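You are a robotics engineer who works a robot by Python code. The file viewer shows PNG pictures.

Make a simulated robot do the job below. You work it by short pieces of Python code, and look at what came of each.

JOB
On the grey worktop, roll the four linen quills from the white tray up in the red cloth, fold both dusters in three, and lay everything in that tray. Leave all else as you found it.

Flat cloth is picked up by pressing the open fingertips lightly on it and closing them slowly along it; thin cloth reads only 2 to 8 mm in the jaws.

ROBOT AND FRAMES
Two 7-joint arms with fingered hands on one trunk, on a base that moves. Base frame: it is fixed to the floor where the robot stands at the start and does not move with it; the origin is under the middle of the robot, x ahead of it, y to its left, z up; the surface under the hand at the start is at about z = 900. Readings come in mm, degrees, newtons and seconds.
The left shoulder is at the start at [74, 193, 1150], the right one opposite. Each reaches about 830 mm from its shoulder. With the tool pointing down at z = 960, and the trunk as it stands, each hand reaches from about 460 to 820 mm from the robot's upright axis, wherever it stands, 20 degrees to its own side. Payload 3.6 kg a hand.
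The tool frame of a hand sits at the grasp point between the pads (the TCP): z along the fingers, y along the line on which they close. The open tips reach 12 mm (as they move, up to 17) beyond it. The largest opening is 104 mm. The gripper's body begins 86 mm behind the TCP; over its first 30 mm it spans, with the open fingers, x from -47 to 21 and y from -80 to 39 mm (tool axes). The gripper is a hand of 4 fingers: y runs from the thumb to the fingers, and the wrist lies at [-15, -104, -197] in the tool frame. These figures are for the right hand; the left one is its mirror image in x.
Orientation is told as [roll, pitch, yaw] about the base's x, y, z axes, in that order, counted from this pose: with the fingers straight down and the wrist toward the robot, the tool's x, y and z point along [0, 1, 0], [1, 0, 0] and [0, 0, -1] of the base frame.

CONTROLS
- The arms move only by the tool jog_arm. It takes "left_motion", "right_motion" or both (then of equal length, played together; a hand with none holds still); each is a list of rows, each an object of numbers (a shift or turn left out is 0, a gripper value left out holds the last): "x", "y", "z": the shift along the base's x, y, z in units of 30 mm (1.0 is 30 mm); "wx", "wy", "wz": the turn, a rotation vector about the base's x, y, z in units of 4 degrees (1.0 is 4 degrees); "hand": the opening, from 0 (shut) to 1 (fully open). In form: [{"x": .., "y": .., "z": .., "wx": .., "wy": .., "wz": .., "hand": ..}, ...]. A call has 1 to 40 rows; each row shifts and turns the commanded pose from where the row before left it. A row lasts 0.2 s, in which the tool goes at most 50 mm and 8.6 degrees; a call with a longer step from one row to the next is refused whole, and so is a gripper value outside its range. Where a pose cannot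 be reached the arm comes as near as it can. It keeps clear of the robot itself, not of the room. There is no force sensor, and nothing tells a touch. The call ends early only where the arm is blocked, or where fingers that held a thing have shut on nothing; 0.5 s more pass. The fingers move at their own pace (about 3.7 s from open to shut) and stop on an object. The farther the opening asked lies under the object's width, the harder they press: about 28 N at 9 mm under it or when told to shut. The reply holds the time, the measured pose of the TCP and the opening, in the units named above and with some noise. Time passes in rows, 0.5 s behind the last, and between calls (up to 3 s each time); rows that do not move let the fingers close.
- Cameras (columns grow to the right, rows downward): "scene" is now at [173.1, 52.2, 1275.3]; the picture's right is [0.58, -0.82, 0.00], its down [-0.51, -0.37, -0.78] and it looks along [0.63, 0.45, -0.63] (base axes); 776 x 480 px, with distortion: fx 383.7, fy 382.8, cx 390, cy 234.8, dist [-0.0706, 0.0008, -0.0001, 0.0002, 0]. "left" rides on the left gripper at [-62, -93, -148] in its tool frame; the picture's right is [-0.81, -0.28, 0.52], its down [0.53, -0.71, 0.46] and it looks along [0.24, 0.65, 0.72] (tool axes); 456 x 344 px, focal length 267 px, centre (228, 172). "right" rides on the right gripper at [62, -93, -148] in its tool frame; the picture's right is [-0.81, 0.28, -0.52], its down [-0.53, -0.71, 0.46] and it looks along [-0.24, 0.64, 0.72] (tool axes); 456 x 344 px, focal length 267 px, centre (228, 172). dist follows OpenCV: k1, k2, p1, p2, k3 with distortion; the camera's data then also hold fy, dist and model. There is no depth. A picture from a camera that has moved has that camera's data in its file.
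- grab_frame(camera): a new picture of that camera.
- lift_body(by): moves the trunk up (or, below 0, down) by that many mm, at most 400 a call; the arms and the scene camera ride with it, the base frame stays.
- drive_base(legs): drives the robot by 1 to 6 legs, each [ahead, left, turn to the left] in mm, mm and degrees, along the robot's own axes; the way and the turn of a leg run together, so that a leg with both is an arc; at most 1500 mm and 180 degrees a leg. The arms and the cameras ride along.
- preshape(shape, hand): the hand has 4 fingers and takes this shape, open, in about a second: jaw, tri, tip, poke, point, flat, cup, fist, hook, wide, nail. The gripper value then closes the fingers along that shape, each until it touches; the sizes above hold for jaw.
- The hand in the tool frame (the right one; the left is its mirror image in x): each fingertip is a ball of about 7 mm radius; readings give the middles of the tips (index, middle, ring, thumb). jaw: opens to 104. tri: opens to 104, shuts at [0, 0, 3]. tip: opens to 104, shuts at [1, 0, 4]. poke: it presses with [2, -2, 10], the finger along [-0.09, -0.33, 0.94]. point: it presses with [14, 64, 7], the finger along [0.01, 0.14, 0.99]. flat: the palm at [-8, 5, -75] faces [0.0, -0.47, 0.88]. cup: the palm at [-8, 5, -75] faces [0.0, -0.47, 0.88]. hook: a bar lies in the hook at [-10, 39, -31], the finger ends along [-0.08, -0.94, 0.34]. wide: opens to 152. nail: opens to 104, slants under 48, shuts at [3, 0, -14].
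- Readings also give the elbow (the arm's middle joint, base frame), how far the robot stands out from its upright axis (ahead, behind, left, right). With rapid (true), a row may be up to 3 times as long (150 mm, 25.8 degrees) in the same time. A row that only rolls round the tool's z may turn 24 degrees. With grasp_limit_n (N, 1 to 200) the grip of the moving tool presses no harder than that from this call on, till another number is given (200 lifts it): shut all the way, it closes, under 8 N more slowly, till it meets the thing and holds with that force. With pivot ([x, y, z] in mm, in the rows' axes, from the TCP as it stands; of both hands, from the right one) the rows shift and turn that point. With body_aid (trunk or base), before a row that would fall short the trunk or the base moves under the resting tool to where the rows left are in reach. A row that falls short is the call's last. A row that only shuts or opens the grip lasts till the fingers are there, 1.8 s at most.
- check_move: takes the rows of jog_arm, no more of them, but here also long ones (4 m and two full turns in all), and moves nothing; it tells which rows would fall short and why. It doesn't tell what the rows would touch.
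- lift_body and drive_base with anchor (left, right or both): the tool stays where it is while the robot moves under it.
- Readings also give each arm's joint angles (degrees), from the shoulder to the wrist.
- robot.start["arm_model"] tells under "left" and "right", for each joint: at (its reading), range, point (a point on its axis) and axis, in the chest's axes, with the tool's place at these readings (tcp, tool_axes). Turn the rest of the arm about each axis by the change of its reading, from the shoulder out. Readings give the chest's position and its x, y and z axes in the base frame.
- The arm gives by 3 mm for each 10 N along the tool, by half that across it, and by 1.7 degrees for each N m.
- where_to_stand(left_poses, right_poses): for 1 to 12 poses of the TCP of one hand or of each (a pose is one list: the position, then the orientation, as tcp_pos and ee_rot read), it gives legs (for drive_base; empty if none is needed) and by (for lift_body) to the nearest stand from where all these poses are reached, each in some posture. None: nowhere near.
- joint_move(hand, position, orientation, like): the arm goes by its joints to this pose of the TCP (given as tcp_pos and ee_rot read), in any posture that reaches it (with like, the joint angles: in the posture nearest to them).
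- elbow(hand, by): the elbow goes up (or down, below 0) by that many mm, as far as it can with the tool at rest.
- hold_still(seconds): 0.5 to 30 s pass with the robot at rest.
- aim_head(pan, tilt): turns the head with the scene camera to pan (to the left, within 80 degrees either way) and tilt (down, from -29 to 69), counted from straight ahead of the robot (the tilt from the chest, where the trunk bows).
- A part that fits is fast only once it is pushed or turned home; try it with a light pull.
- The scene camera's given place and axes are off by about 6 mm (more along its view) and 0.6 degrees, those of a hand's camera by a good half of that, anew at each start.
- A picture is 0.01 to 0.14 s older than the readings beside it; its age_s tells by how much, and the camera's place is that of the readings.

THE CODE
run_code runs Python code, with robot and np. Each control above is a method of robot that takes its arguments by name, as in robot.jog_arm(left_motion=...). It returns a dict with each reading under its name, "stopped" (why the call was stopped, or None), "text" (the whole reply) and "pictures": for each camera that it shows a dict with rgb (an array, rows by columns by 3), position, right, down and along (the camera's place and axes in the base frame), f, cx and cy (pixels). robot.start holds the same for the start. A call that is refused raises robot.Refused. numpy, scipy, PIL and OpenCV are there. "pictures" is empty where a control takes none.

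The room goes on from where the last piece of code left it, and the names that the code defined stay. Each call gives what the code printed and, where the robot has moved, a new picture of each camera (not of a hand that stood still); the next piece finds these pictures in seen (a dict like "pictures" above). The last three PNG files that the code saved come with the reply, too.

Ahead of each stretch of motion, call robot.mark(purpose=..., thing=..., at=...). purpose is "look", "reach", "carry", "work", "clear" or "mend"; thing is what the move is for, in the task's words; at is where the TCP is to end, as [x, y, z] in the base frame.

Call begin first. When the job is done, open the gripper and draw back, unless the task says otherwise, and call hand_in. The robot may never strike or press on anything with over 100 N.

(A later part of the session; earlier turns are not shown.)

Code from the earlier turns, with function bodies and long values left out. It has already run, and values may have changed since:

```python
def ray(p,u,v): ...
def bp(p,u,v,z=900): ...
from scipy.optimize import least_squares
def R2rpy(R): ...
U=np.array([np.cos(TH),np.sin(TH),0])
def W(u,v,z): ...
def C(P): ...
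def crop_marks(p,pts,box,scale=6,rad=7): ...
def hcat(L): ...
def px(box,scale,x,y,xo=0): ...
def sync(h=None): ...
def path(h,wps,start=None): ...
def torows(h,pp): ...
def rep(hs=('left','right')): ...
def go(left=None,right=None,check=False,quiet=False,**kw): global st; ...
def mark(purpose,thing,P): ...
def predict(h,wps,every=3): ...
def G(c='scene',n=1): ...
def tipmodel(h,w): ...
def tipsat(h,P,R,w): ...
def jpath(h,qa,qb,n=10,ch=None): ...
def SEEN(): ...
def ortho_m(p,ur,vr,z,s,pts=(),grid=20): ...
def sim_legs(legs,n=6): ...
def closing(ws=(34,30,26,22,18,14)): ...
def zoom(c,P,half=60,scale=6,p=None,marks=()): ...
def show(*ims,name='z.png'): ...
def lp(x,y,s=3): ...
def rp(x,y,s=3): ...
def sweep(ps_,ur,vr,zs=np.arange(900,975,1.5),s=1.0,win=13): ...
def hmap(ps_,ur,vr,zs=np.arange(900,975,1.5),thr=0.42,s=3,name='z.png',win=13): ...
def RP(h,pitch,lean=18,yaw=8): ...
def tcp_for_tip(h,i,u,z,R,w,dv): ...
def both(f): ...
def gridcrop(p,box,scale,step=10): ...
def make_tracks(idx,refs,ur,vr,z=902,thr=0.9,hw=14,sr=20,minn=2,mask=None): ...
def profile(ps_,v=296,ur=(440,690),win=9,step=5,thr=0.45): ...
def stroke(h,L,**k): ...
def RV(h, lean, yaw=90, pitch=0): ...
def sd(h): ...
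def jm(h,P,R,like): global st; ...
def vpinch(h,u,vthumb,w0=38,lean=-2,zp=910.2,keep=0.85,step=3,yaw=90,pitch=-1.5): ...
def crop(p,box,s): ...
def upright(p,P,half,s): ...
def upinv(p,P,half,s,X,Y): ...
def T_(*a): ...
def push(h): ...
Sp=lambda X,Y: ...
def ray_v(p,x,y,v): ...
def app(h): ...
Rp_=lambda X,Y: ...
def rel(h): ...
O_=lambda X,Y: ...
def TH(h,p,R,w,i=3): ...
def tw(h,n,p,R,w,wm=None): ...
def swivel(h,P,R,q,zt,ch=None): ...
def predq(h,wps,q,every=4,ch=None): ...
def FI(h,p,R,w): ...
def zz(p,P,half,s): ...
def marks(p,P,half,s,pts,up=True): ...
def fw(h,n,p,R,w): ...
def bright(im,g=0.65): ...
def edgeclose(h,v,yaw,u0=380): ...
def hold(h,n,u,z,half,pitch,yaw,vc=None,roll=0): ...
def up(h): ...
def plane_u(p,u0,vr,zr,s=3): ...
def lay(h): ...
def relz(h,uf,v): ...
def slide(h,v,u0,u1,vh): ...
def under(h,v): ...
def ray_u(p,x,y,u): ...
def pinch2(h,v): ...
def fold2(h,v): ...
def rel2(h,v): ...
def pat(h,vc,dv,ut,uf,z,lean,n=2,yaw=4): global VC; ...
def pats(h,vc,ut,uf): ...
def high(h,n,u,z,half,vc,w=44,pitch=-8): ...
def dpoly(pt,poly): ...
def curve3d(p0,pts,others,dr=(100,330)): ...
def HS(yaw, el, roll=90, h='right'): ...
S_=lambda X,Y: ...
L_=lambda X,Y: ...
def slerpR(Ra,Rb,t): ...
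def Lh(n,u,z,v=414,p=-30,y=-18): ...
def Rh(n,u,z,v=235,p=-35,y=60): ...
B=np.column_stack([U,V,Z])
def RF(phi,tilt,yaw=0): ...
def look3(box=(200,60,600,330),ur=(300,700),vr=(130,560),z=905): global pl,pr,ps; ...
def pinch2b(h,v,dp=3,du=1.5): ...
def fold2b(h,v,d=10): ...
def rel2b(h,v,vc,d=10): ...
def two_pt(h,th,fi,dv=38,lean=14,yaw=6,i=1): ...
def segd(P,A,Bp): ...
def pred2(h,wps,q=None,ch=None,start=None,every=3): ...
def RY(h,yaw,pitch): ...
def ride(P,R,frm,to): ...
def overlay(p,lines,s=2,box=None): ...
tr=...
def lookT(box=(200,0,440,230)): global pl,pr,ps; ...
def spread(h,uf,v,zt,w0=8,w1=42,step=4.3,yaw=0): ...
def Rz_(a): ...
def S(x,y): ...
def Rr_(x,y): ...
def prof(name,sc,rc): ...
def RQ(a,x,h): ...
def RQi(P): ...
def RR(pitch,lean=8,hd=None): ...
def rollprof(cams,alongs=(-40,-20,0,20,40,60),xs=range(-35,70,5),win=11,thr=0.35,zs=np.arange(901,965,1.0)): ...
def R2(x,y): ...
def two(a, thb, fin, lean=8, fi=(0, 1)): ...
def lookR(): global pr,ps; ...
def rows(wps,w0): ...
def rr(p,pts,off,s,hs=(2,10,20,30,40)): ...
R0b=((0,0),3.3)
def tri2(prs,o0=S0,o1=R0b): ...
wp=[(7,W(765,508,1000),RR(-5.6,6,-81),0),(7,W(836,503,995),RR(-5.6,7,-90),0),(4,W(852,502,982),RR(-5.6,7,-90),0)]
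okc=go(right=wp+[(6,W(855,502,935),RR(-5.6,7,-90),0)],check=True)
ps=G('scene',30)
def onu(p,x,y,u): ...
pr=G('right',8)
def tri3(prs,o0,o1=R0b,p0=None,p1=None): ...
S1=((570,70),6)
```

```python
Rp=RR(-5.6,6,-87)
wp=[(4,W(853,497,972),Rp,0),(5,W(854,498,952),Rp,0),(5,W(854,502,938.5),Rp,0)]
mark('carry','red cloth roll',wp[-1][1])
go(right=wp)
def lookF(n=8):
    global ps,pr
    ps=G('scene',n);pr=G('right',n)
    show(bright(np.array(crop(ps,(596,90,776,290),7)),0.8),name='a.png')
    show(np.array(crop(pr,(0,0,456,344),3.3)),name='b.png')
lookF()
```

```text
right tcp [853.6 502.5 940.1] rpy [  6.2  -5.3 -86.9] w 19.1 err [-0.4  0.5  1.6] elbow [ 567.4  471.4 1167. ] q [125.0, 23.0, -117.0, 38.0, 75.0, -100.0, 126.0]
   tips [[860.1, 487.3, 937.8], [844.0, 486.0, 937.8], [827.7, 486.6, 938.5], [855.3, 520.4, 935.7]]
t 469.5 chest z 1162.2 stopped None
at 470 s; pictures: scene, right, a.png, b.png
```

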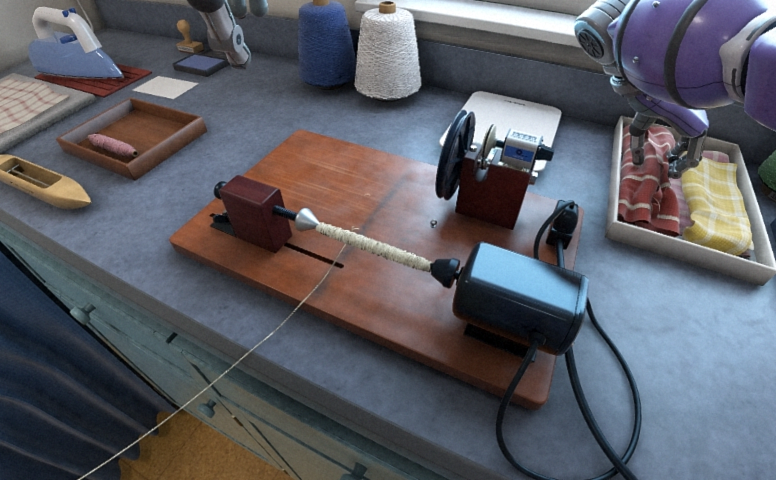

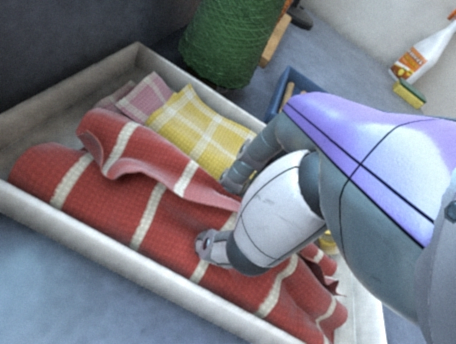

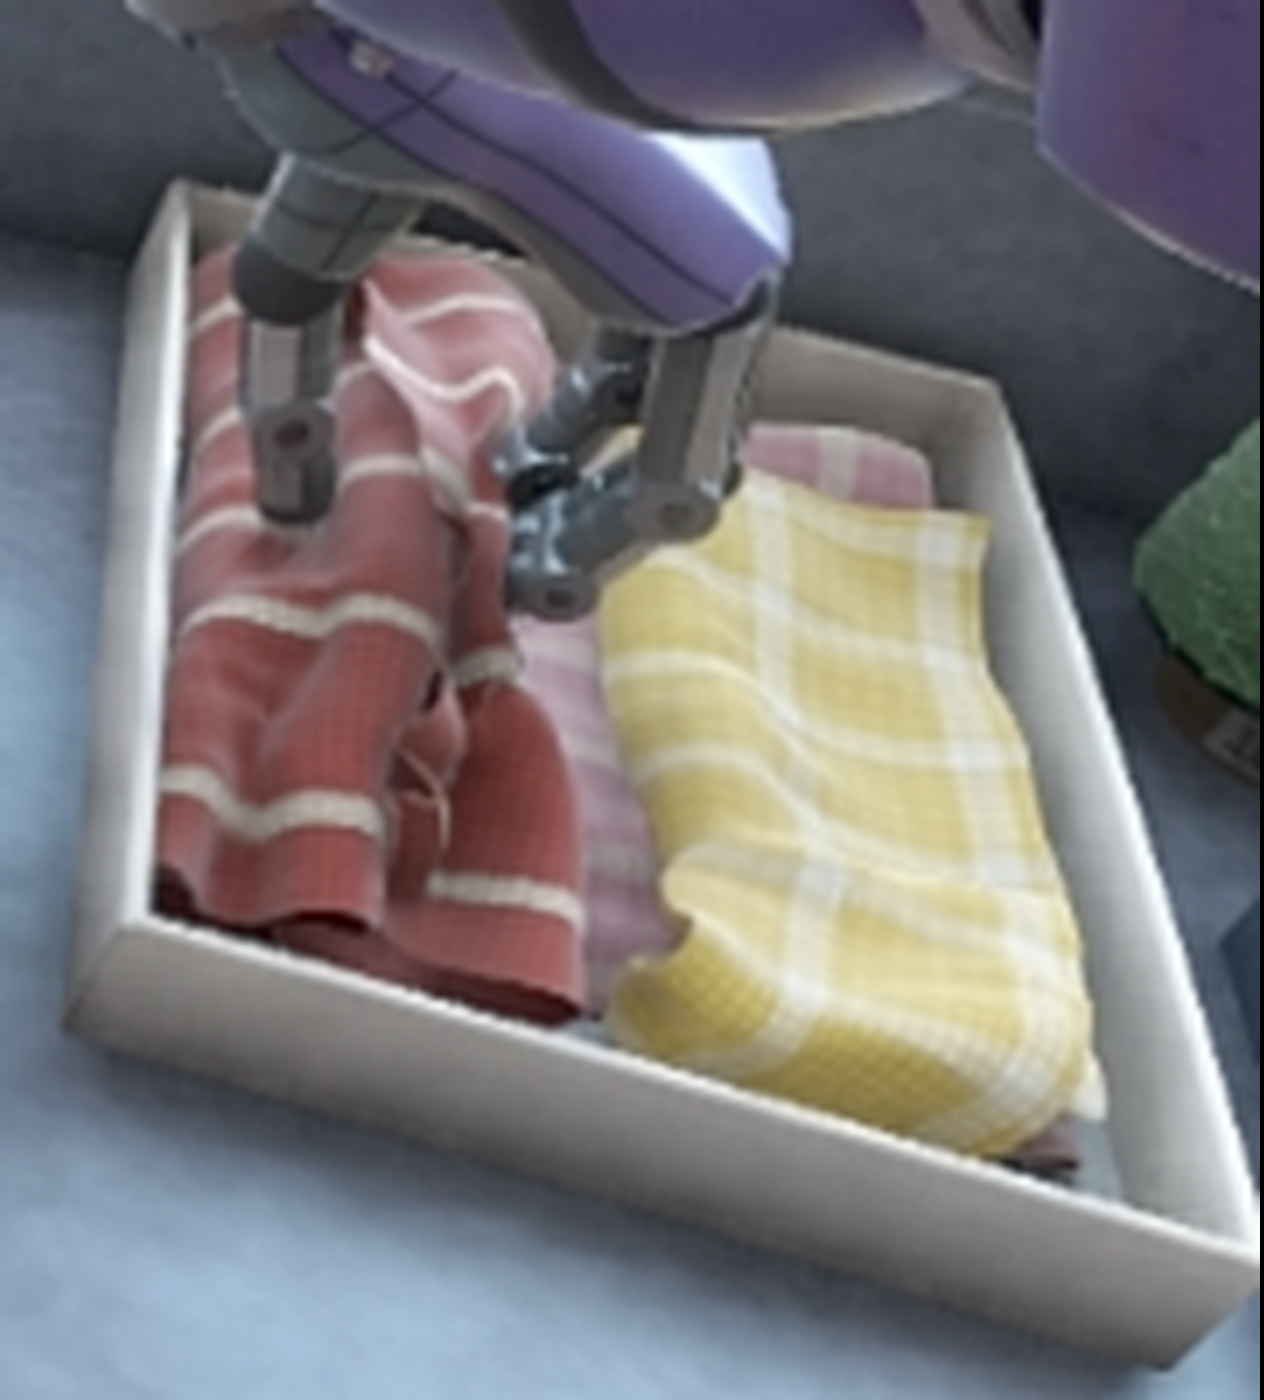

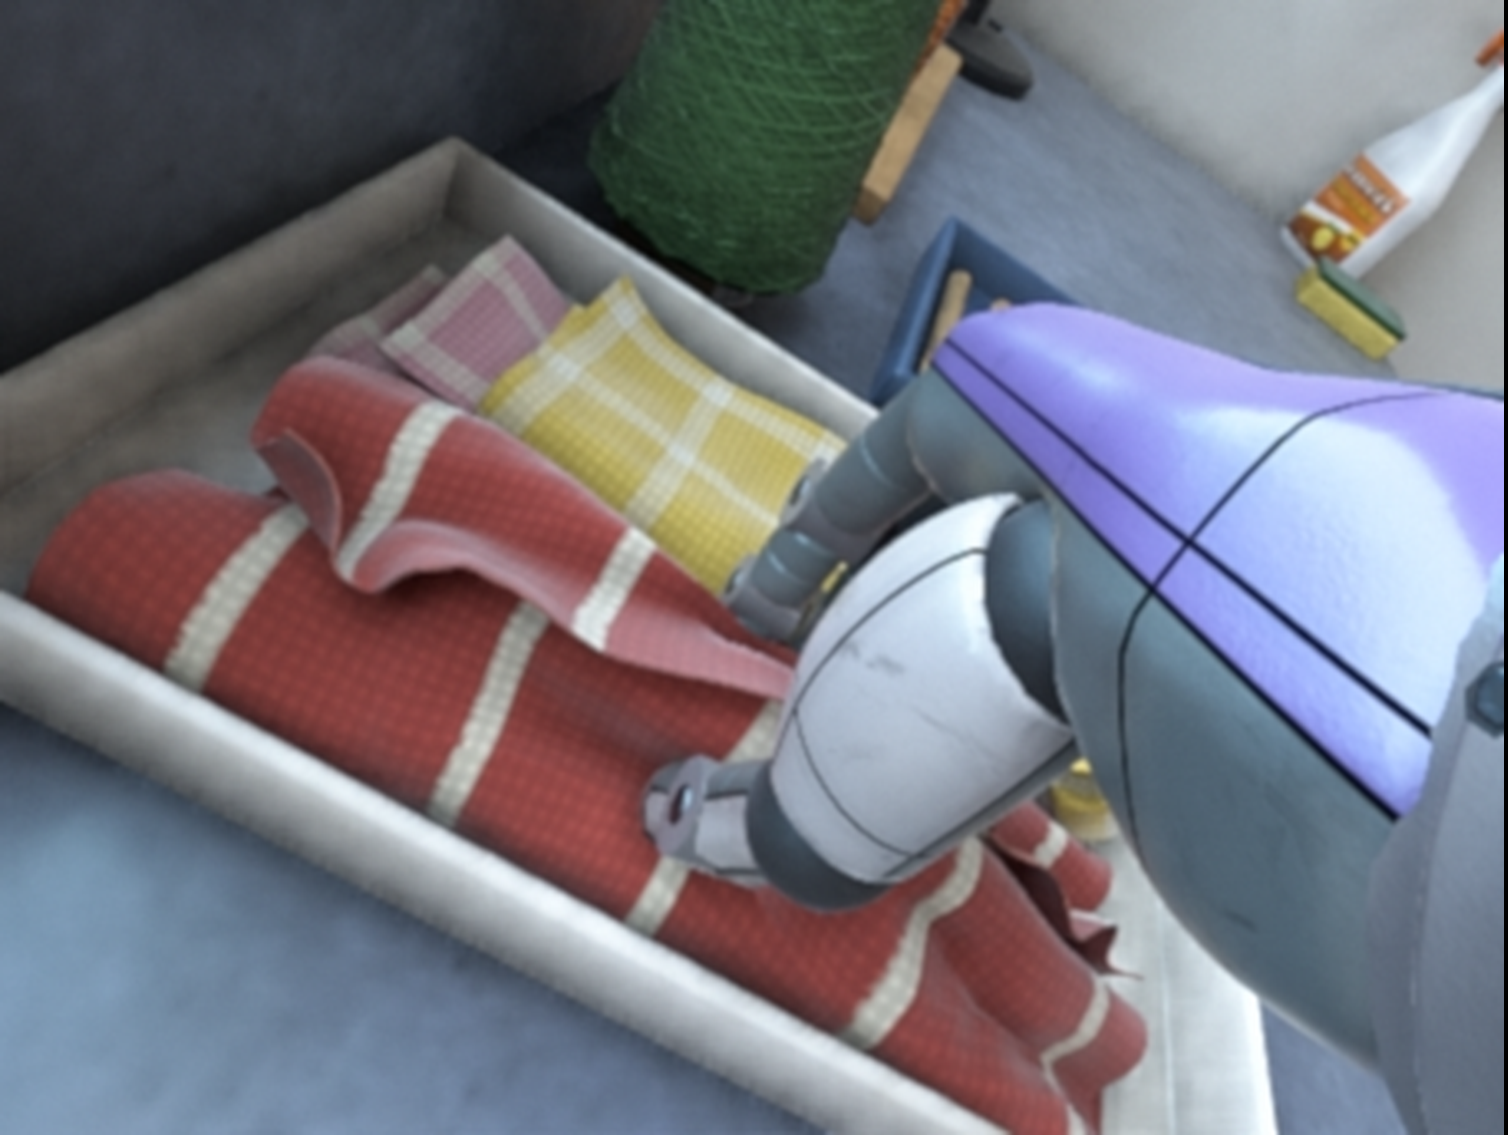

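```python
ps=G('scene',30);pr=G('right',12)
S2=((596,90),7)
tri3([((368,342),(590,645)),((500,375),(640,535)),((510,308),(440,408)),((362,283),(288,432)),((375,605),(965,850)),((310,628),(925,925)),((340,805),(1095,1000)),((440,800),(1115,930)),((575,905),(1055,830))],S2)
for n,(x,y),u in (('edge853',(425,455),853),('tail853',(500,515),853),('hump853',(385,465),853),('hump800',(375,605),803),('humpB800',(440,640),803),('tail800in',(455,675),803),('tail800out',(520,665),803),('A800',(215,610),803),('val800',(310,628),803)):
    print(n,onu(ps,x/7+595.5,y/7+89.5,u))
show(bright(np.array(crop(ps,(612,125,690,240),12)),0.55),name='a.png')
show(bright(np.array(crop(pr,(270,220,370,344),9)),0.7),name='b.png')
```

```text
(368, 342) [889.  516.1 956.6] 1.2
(500, 375) [891.6 487.4 956.1] 0.6
(510, 308) [939.1 479.7 949.1] 1.1
(362, 283) [956.1 504.4 941.5] 9.8
(375, 605) [803.6 509.  947.4] 3.9
(310, 628) [803.4 519.5 937.3] 0.5
(340, 805) [755.5 511.  931.5] 0.3
(440, 800) [755.8 496.3 938.2] 1.3
(575, 905) [759.2 464.  921.3] 2.0
edge853 [853.  503.3 953.7]
tail853 [853.  484.2 944.9]
hump853 [853.  509.3 949.3]
hump800 [803.  510.7 946.5]
humpB800 [803.  496.7 942.8]
tail800in [803.  490.7 936.1]
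tail800out [803.  481.2 942.1]
A800 [803.  537.1 935.9]
val800 [803.  519.3 937.7]
at 470 s; pictures: a.png, b.png
```

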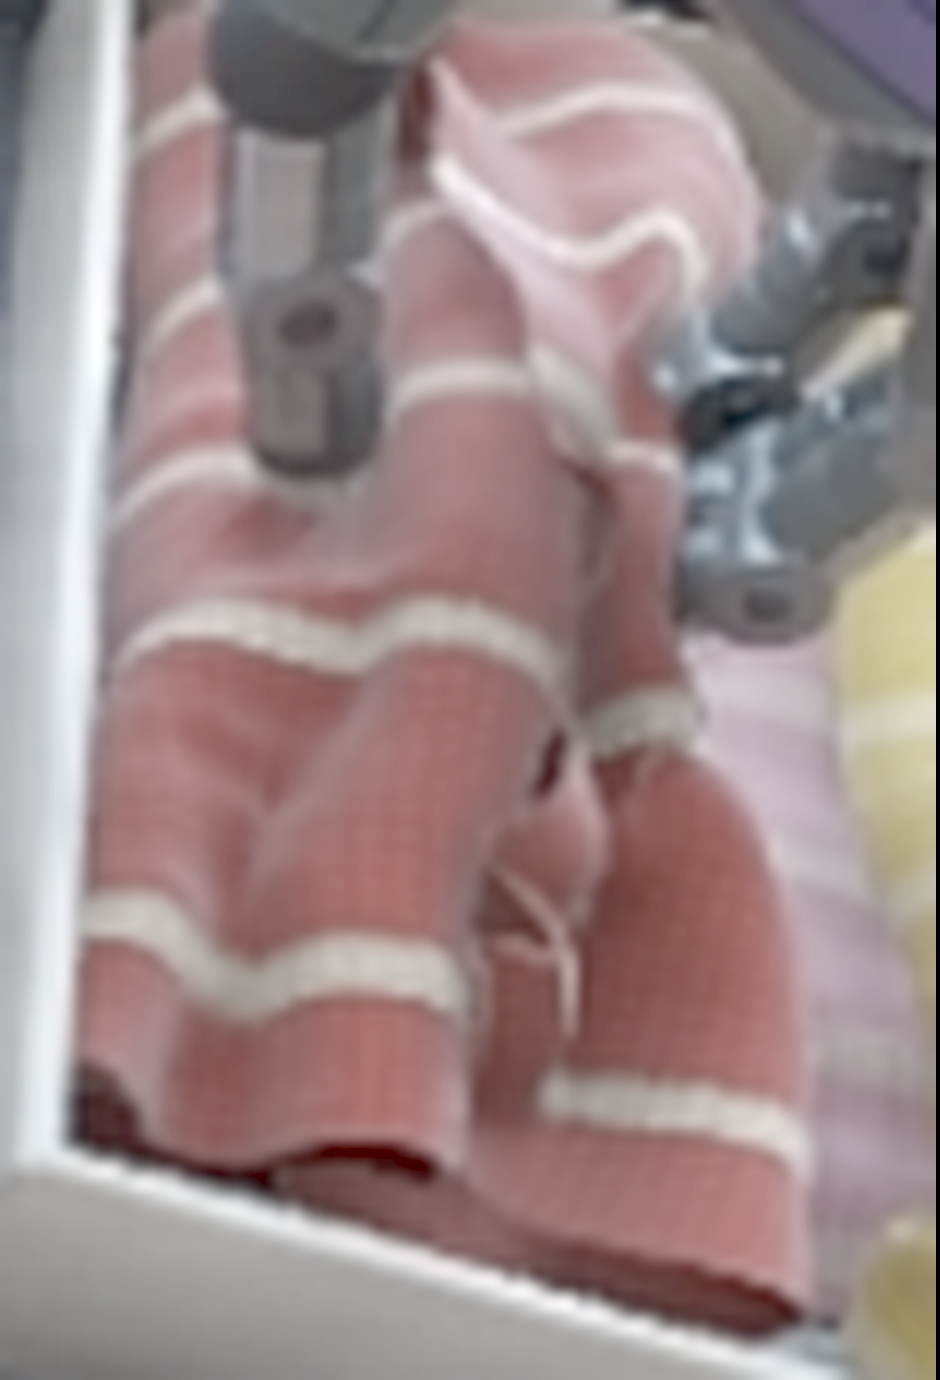

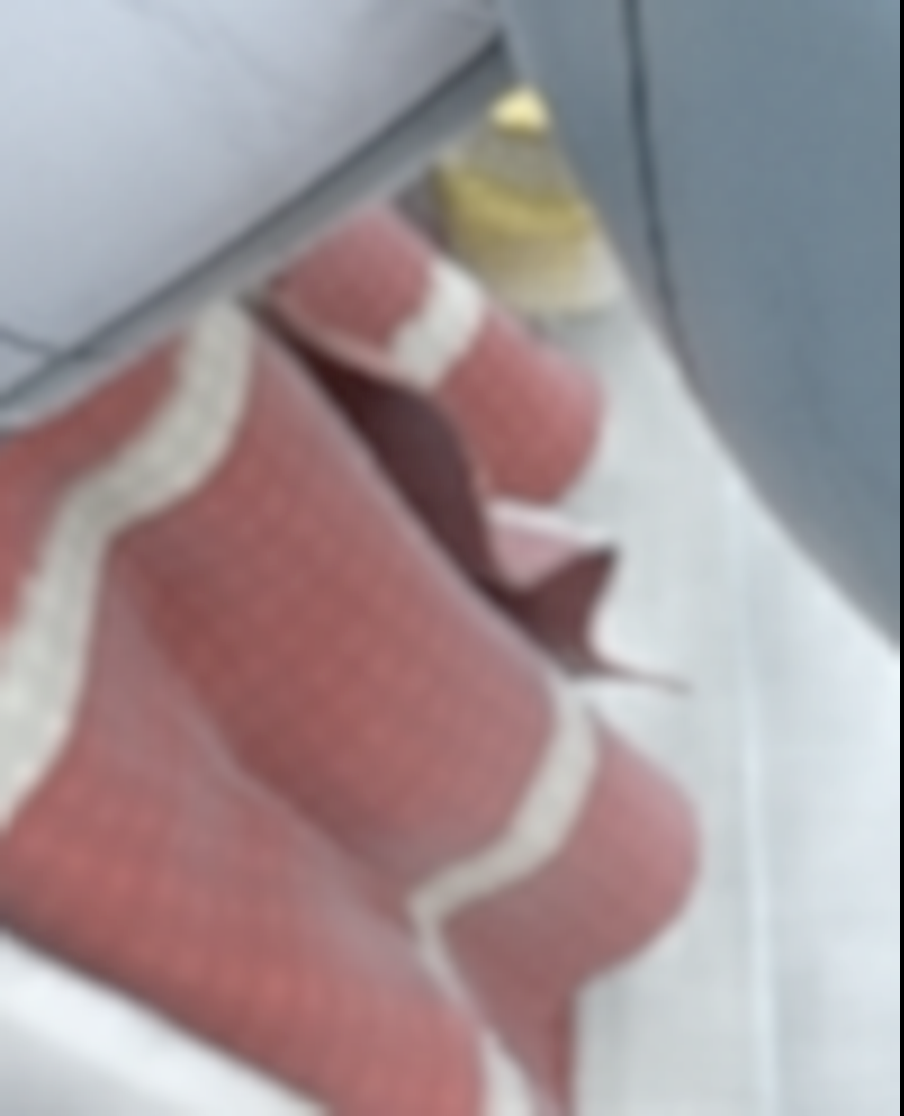

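```python
def twoT(u,thb,fin,lean=6,hd=-88,fi=(0,1)):
    # thumb at (v,z), mean of fingers fi at (v,z), TCP at u
    f=list(fi)
    def res(x):
        T=tipmodel('right',x[3])@RR(x[2]-100,lean,hd).T@B
        return [x[0]+T[3,1]-thb[0],x[1]+T[3,2]-thb[1],x[0]+T[f,1].mean()-fin[0],x[1]+T[f,2].mean()-fin[1]]
    d=np.subtract(fin,thb)
    x=least_squares(res,[(thb[0]+fin[0])/2,(thb[1]+fin[1])/2,100-np.degrees(np.arctan2(d[1],-d[0])),max(np.hypot(*d)-14,1)]).x
    return W(u,x[0],x[1]),RR(x[2]-100,lean,hd),float(np.clip(x[3],0,104))
wp=[(3,)+twoT(854,(524.5,937),(484,937.5)),(3,)+twoT(852,(525.5,943),(484.5,943.5)),(3,)+twoT(848,(526,950),(487.5,949.5)),(3,)+twoT(845,(526,955),(490,953))]
for n,P,R,w in wp: print(C(P),(R2rpy(R)-np.array([0,0,11])).round(1),round(w,1))
mark('work','red cloth roll',wp[-1][1])
r_=rows(wp,26.5)
go(right=r_,grasp_limit_n=6)
lookF()
```

```text
[854.  504.1 941. ] [  6.   -3.6 -88. ] 26.4
[852.  504.8 947. ] [  6.   -3.6 -88. ] 26.9
[848.  506.5 953.5] [  6.   -2.2 -88. ] 24.3
[845.  507.6 957.7] [  6.    0.1 -88. ] 21.7
right tcp [845.3 507.8 957.7] rpy [  5.8   0.1 -87.9] w 18.8 err [ 0.3  0.3 -0. ] elbow [ 568.3  449.8 1186. ] q [129.0, 27.0, -116.0, 44.0, 80.0, -100.0, 129.0]
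   tips [[852.6, 493.7, 954.0], [835.4, 491.9, 954.0], [818.7, 497.0, 955.1], [844.6, 522.9, 955.3]]
t 473.1 chest z 1161.3 stopped None
at 473 s; pictures: scene, right, a.png, b.png
```

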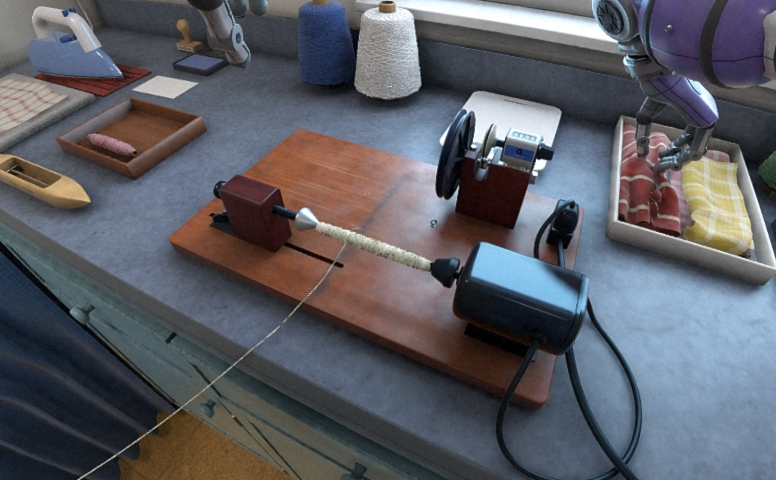

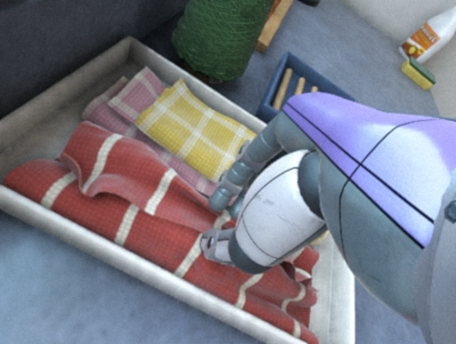

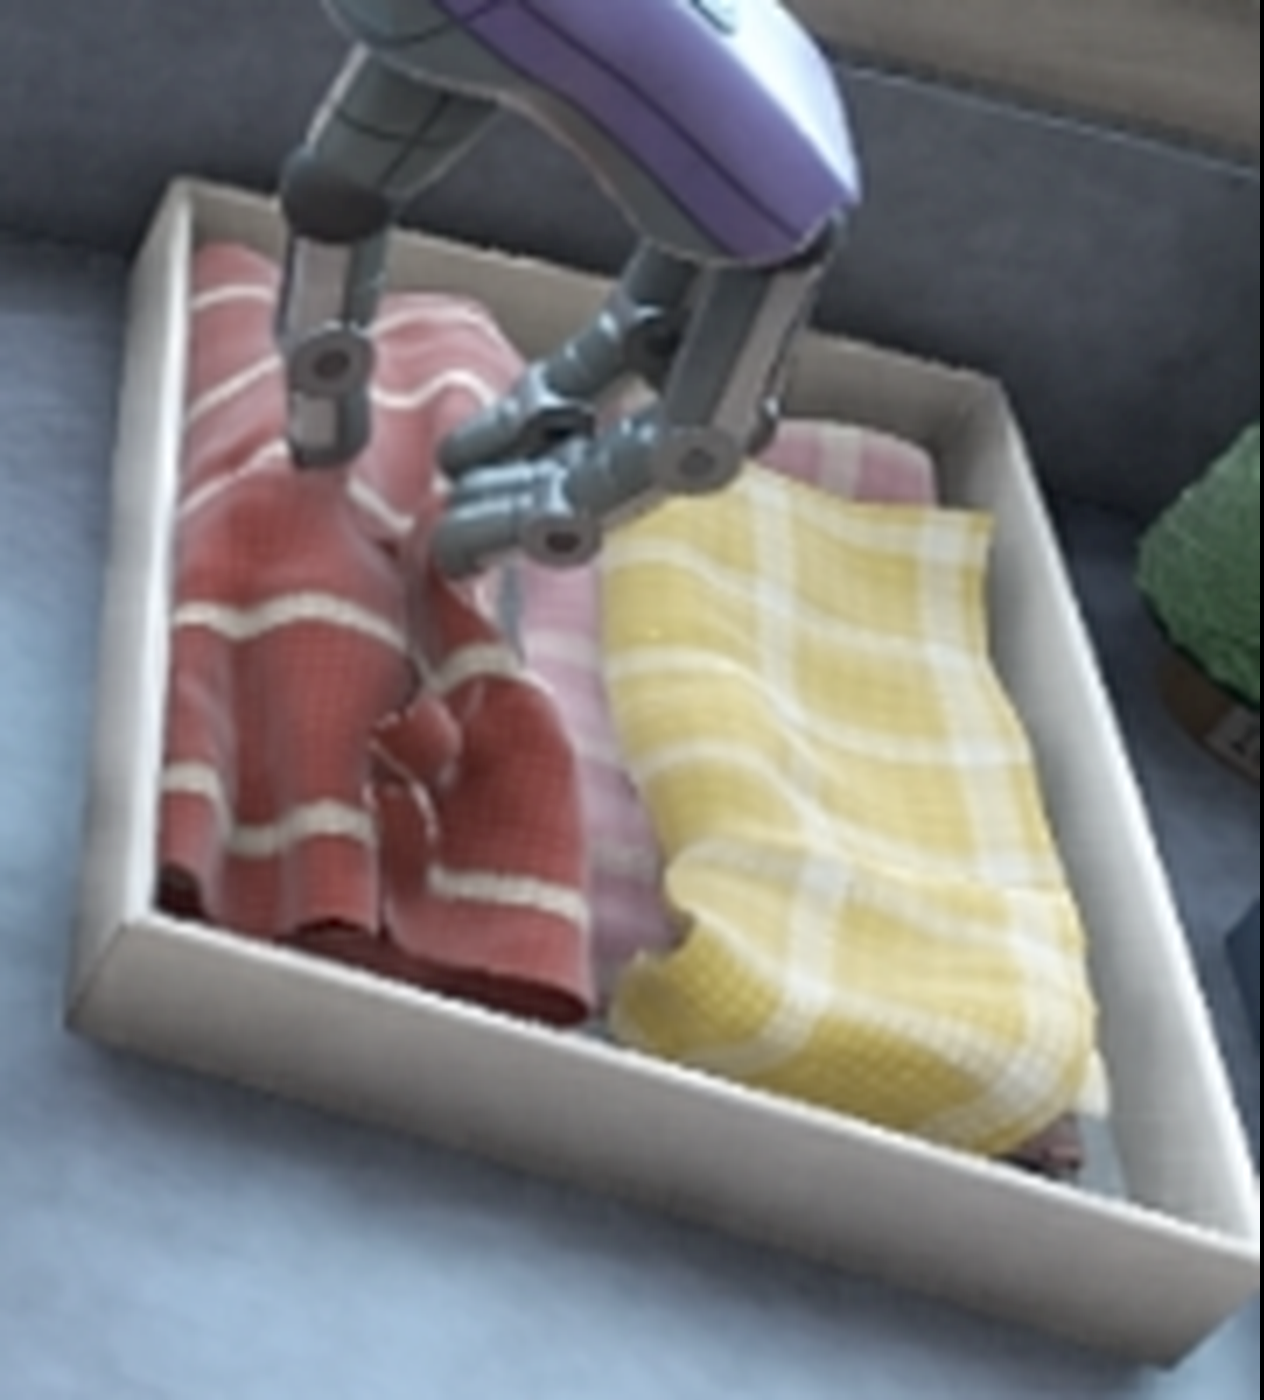

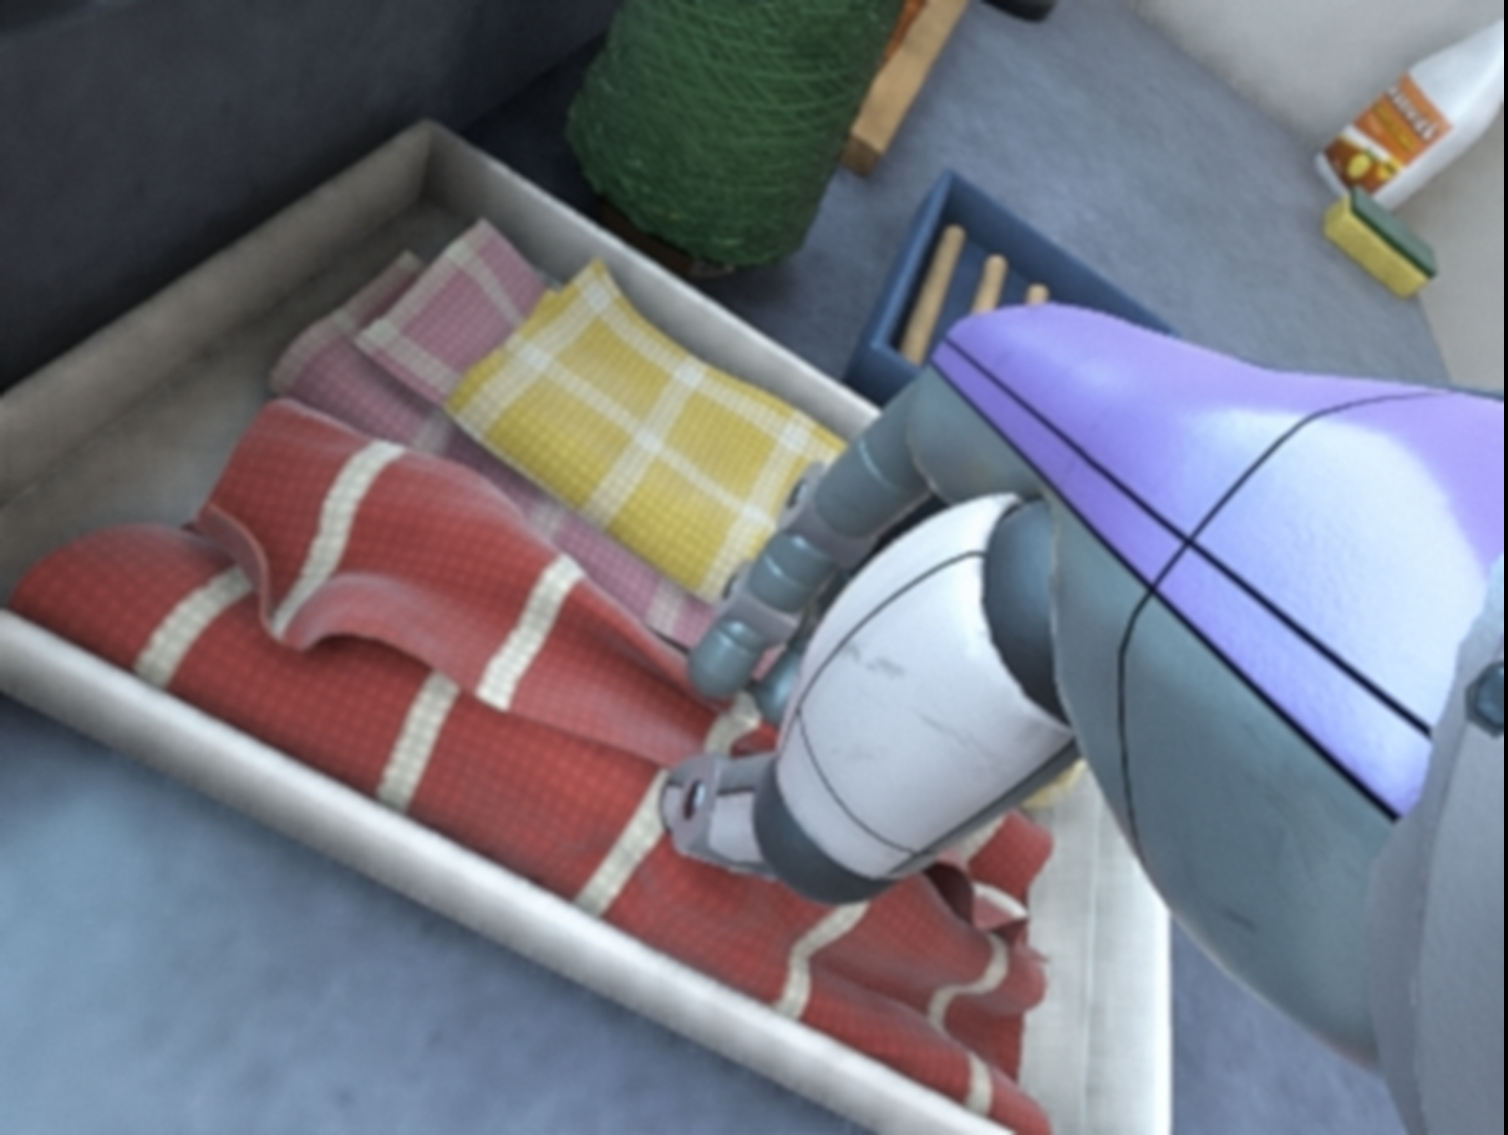

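```python
ps=G('scene',30);pr=G('right',12)
show(bright(np.array(crop(ps,(612,118,690,240),12)),0.55),name='a.png')
show(bright(np.array(crop(pr,(0,100,340,344),4.4)),0.7),name='b.png')
def prT(us=range(740,975,15),vs=range(546,460,-4),win=9,thr=0.4):
    Hh,Cf=sweep([ps,pr],(700,1000),(440,560),zs=np.arange(904,970,1.0),win=win)
    print('v   ',' '.join('%3d'%x for x in vs))
    for u in us:
        print('%4d'%u,' '.join('%3d'%(Hh[1000-u,560-v]-900) if Cf[1000-u,560-v]>thr else '  .' for v in vs))
prT()
```

```text
v    546 542 538 534 530 526 522 518 514 510 506 502 498 494 490 486 482 478 474 470 466 462
 740   .   .   .   .   .   .   .   .   .   .   .   5   5   .   .   .   .   .   .   .   .   .
 755   .   .   .   .   .   .  12   .   .   .   .   .   .   .   .   .   .   .   .   .   .   .
 770   .  34  29   .   .  14  14   .   .   .   .   .   .   .   .   .   .   .   .   .   .   .
 785  30  66  35  35  34   .   .   .   .   .   .   .   .   .   .   .  52   .   .   .   .   .
 800  48   .   .   .   .   .   .   .   .   .   .   .   .   .   .   .   .   .   .   .   .   .
 815  30  31  32   .   .   .   .   .   .   .   .   .   .   .   .   .   .   .   .   .   .   .
 830  32  32  31   .   .   .  61  61  26  26   .   .   .   .   .   .   .   .   .   .   .   .
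 845  23  22   .   .   .   6   .   .   .   .   .   .   .   .   .   .   .   .   .   .   .   .
 860  16  14  14  11   .   .   .   .   .  39  37   .   .   .   .   .   .  10   .   .   .  12
 875  40   6   5   5   5   4   .   .   .   .   .   .   .   .   .   .   .  20  20   .   .   .
 890  33  21   .   .   .   .   .   .   .   .   .   .   .   .   .   .   .   .   .   .   .   .
 905  25   .   .   .   .   .   .   .   .   .   .   .   .   .   .   .   .   .   .   .   .   .
 920  51  16   .   .   .   .   .   .   .   .   .   .   .   .   .   .   .  66  66   .   .   .
 935  38   .   .   .   .   .   .   .   .   .  61  61  61   .   .   .   .   .   .   .   .   .
 950  43  44   .   .   .   .   .   .   .  40   .   .   .   .   .   .   .   .   .   .   .   .
 965  28  27   .   .   .   .   .  69   .   .   .  47  46   .   .   .   .   .  31  47  47   .
at 473 s; pictures: a.png, b.png
```

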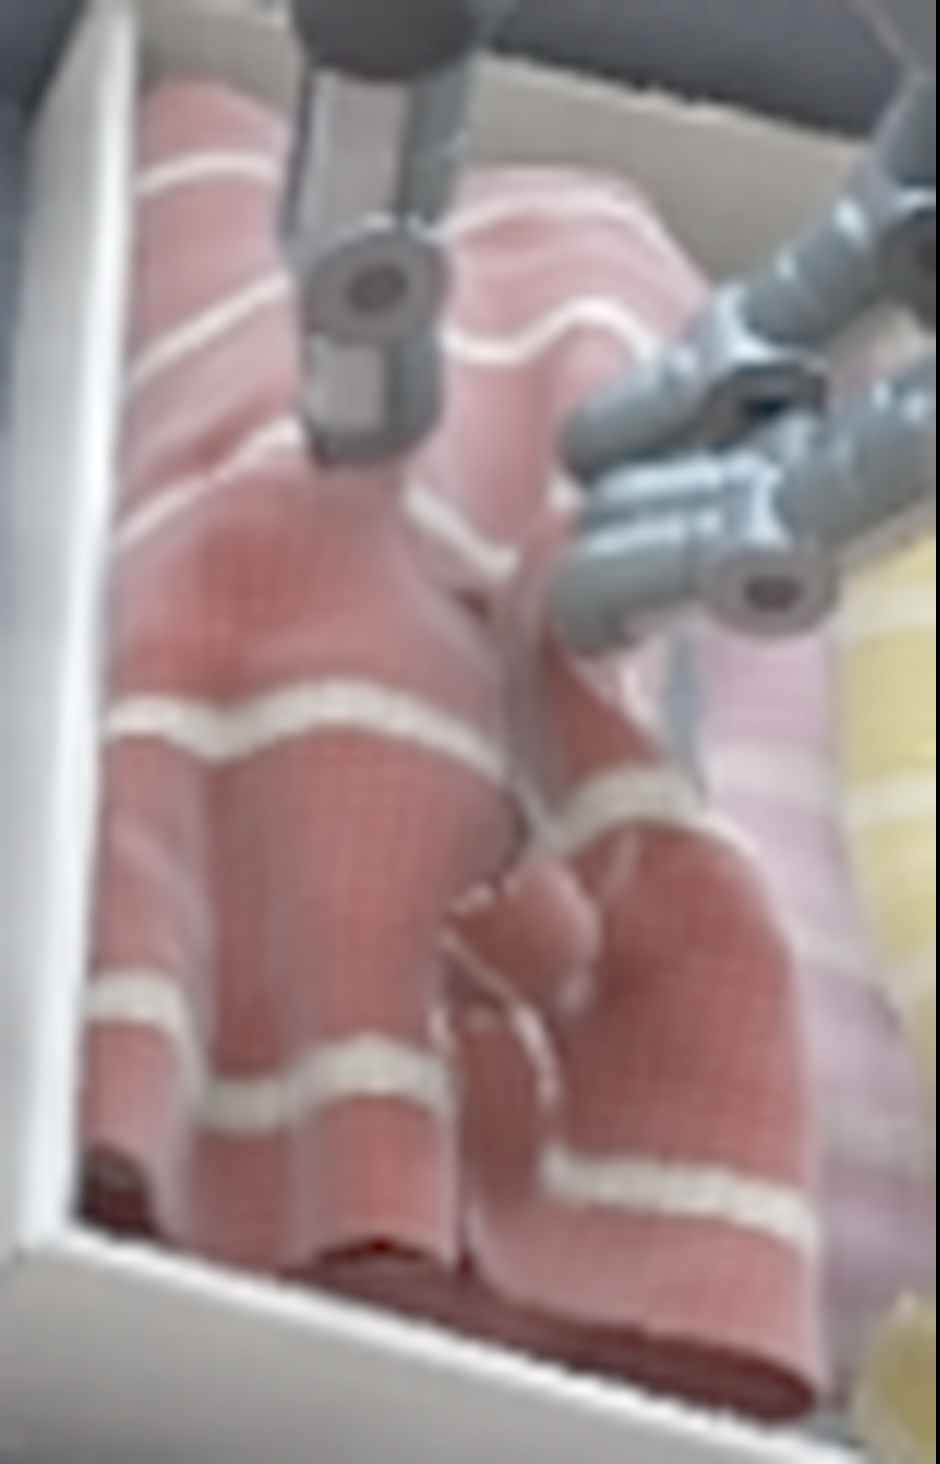

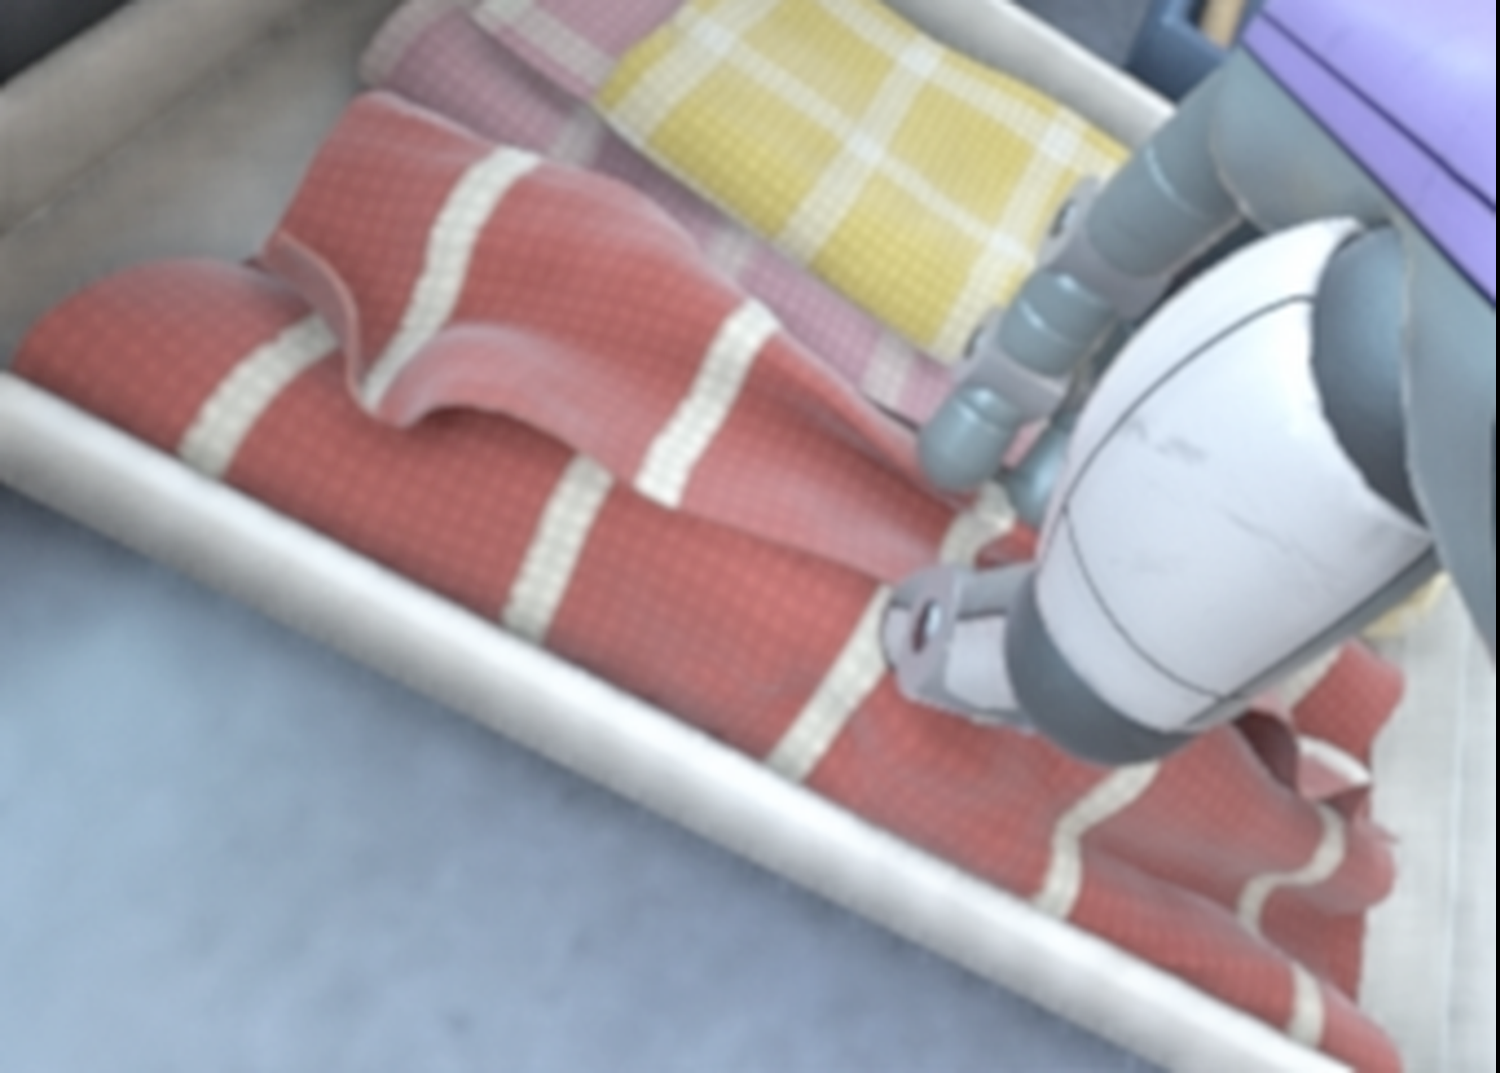

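```python
S3=((612,118),12);R3=((0,100),4.4)
tri3([((215,745),(1072,830)),((350,695),(1140,770)),((590,310),(755,312)),((135,380),(525,630)),((115,540),(785,770)),((110,720),(1050,905)),((500,565),(975,530)),((370,1060),(1328,850)),((590,205),(505,160))],S3,R3)
def sec(pts,u,o=S3):
    return [onu(ps,x/o[1]+o[0][0]-.5,y/o[1]+o[0][1]-.5,u)[1:].round().astype(int).tolist() for x,y in pts]
print('803 in',sec([(110,720),(170,715),(215,745),(280,715),(350,695),(430,725),(500,765)],803))
print('803 tail',sec([(515,795),(545,845),(580,805),(640,790),(700,820),(760,850)],803))
print('851 in',sec([(115,540),(200,480),(295,430)],851))
print('851 tail',sec([(410,495),(500,565),(560,495)],851))
print('895 in',sec([(135,380),(280,290)],895))
print('893 tail',sec([(445,335),(520,350),(590,310),(650,355)],893))
```

```text
(215, 745) [806.4 531.1 929.7] 0.6
(350, 695) [803.4 521.7 942.5] 1.8
(590, 310) [892.8 493.7 952.7] 4.0
(135, 380) [897.1 541.2 923.9] 1.1
(115, 540) [852.9 542.6 925.8] 0.3
(110, 720) [806.4 543.  929.3] 0.6
(500, 565) [843.6 501.4 942.3] 3.4
(370, 1060) [756.2 511.7 927.7] 0.4
(590, 205) [939.3 487.8 944.5] 5.1
803 in [[544, 932], [538, 934], [532, 932], [527, 938], [521, 943], [512, 942], [503, 939]]
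803 tail [[500, 936], [494, 931], [493, 937], [488, 941], [480, 939], [473, 938]]
851 in [[543, 927], [537, 938], [530, 948]]
851 tail [[514, 943], [501, 937], [499, 948]]
895 in [[541, 925], [530, 943]]
893 tail [[509, 943], [500, 944], [495, 951], [486, 948]]
at 473 s; pictures: none, as the robot has not moved
```

```python
def fingT(u,v,z,pit=10,w=50,lean=6,hd=-88):
    R=RR(pit,lean,hd);T=tipmodel('right',w)@R.T
    return W(u,v,z)-T[:3].mean(0),R,float(w)
def strokeT(u,pts,ns,**k): return [(n,)+fingT(u,v,z,**k) for n,(v,z) in zip(ns,pts)]
uS=820
wp=[(3,)+fingT(830,482,959,pit=4,w=34),(3,)+fingT(uS,471,950,pit=8,w=46)]+strokeT(uS,[(472,941),(484,939.5),(495,944),(510,952),(521,954),(532,952.5)],[3,3,3,4,3,3],pit=8,w=46)
for n,P,R,w in wp: print(C(P),C(P+tipmodel('right',w)@R.T).tolist())
r_=rows(wp,21.7)
mark('work','red cloth roll',wp[-1][1])
go(right=r_,check=True)
pred2('right',r_,every=4);
```

```text
[839.4 506.  964.8] [[846.4, 483.2, 959.2], [829.8, 482.5, 957.3], [813.8, 480.3, 960.5], [839.0, 530.4, 963.9]]
[829.1 500.3 958.4] [[836.4, 472.3, 950.3], [819.8, 471.6, 948.3], [803.8, 469.1, 951.5], [828.7, 530.5, 960.1]]
[829.1 501.3 949.4] [[836.4, 473.3, 941.3], [819.8, 472.6, 939.3], [803.8, 470.1, 942.5], [828.7, 531.5, 951.1]]
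[829.1 513.3 947.9] [[836.4, 485.3, 939.8], [819.8, 484.6, 937.8], [803.8, 482.1, 941.0], [828.7, 543.5, 949.6]]
[829.1 524.3 952.4] [[836.4, 496.3, 944.3], [819.8, 495.6, 942.3], [803.8, 493.1, 945.5], [828.7, 554.5, 954.1]]
[829.1 539.3 960.4] [[836.4, 511.3, 952.3], [819.8, 510.6, 950.3], [803.8, 508.1, 953.5], [828.7, 569.5, 962.1]]
[829.1 550.3 962.4] [[836.4, 522.3, 954.3], [819.8, 521.6, 952.3], [803.8, 519.1, 955.5], [828.7, 580.5, 964.1]]
[829.1 561.3 960.9] [[836.4, 533.3, 952.8], [819.8, 532.6, 950.8], [803.8, 530.1, 954.0], [828.7, 591.5, 962.6]]
CHECK: every row is in reach
0 [844.0, 507.0, 962.0] [132.0, 28.0, -122.0, 47.0, 85.0, -98.0, 130.0] e 0.0 elb [567.0, 444.0, 1198.0] wr [804.0, 606.0, 1159.0] cam-arm 92
4 [831.0, 502.0, 961.0] [135.0, 34.0, -121.0, 57.0, 87.0, -96.0, 134.0] e 0.0 elb [565.0, 408.0, 1210.0] wr [793.0, 582.0, 1167.0] cam-arm 92
8 [829.0, 501.0, 949.0] [134.0, 36.0, -121.0, 58.0, 87.0, -94.0, 135.0] e 0.0 elb [565.0, 402.0, 1205.0] wr [791.0, 576.0, 1157.0] cam-arm 92
12 [829.0, 517.0, 949.0] [133.0, 33.0, -121.0, 56.0, 88.0, -94.0, 136.0] e 0.0 elb [566.0, 416.0, 1204.0] wr [791.0, 592.0, 1156.0] cam-arm 92
16 [829.0, 532.0, 957.0] [134.0, 30.0, -121.0, 54.0, 90.0, -95.0, 135.0] e 0.0 elb [566.0, 430.0, 1207.0] wr [791.0, 607.0, 1164.0] cam-arm 92
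20 [829.0, 547.0, 962.0] [134.0, 28.0, -121.0, 51.0, 91.0, -96.0, 135.0] e 0.0 elb [566.0, 444.0, 1208.0] wr [791.0, 622.0, 1169.0] cam-arm 92
24 [829.0, 561.0, 961.0] [133.0, 25.0, -121.0, 48.0, 91.0, -96.0, 135.0] e 0.0 elb [565.0, 459.0, 1205.0] wr [791.0, 636.0, 1168.0] cam-arm 92
at 473 s; pictures: scene
```

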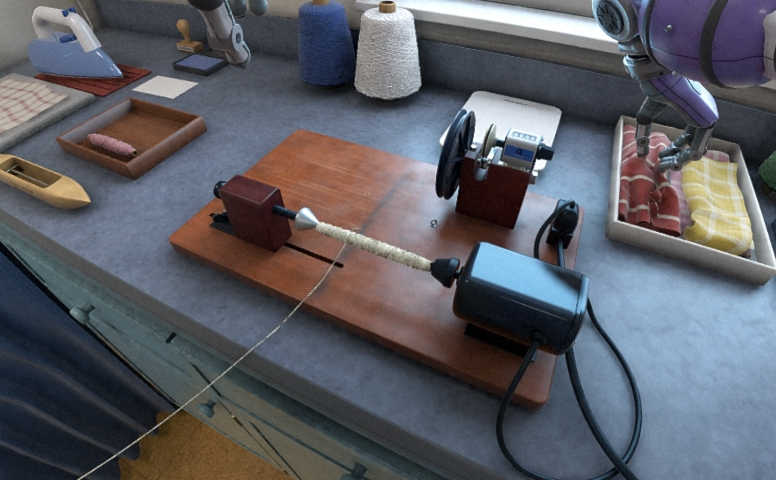

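```python
K=dict(pit=8,w=46,lean=8)
wp=[(3,)+fingT(830,482,959,pit=4,w=34,lean=7),(3,)+fingT(uS,471,951,**K)]+strokeT(uS,[(472,942),(484,940),(495,944),(506,949.5)],[3,3,3,3],**K)
go(right=rows(wp,21.7))
def lookG():
    global ps,pr
    ps=G('scene',20);pr=G('right',8)
    show(bright(np.array(crop(ps,(612,118,690,240),12)),0.55),name='a.png')
    show(bright(np.array(crop(pr,(0,60,400,344),3.8)),0.7),name='b.png')
lookG()
```

```text
right tcp [828.5 535.8 958. ] rpy [  8.    8.1 -87.9] w 45.2 err [-0.5  0.5 -0.2] elbow [ 568.4  419.2 1193. ] q [130.0, 33.0, -111.0, 57.0, 81.0, -99.0, 138.0]
   tips [[835.7, 506.0, 951.1], [819.0, 506.4, 947.7], [802.1, 504.4, 949.6], [827.6, 567.0, 959.4]]
t 477.1 chest z 1161.3 stopped None
at 477 s; pictures: scene, right, a.png, b.png
```

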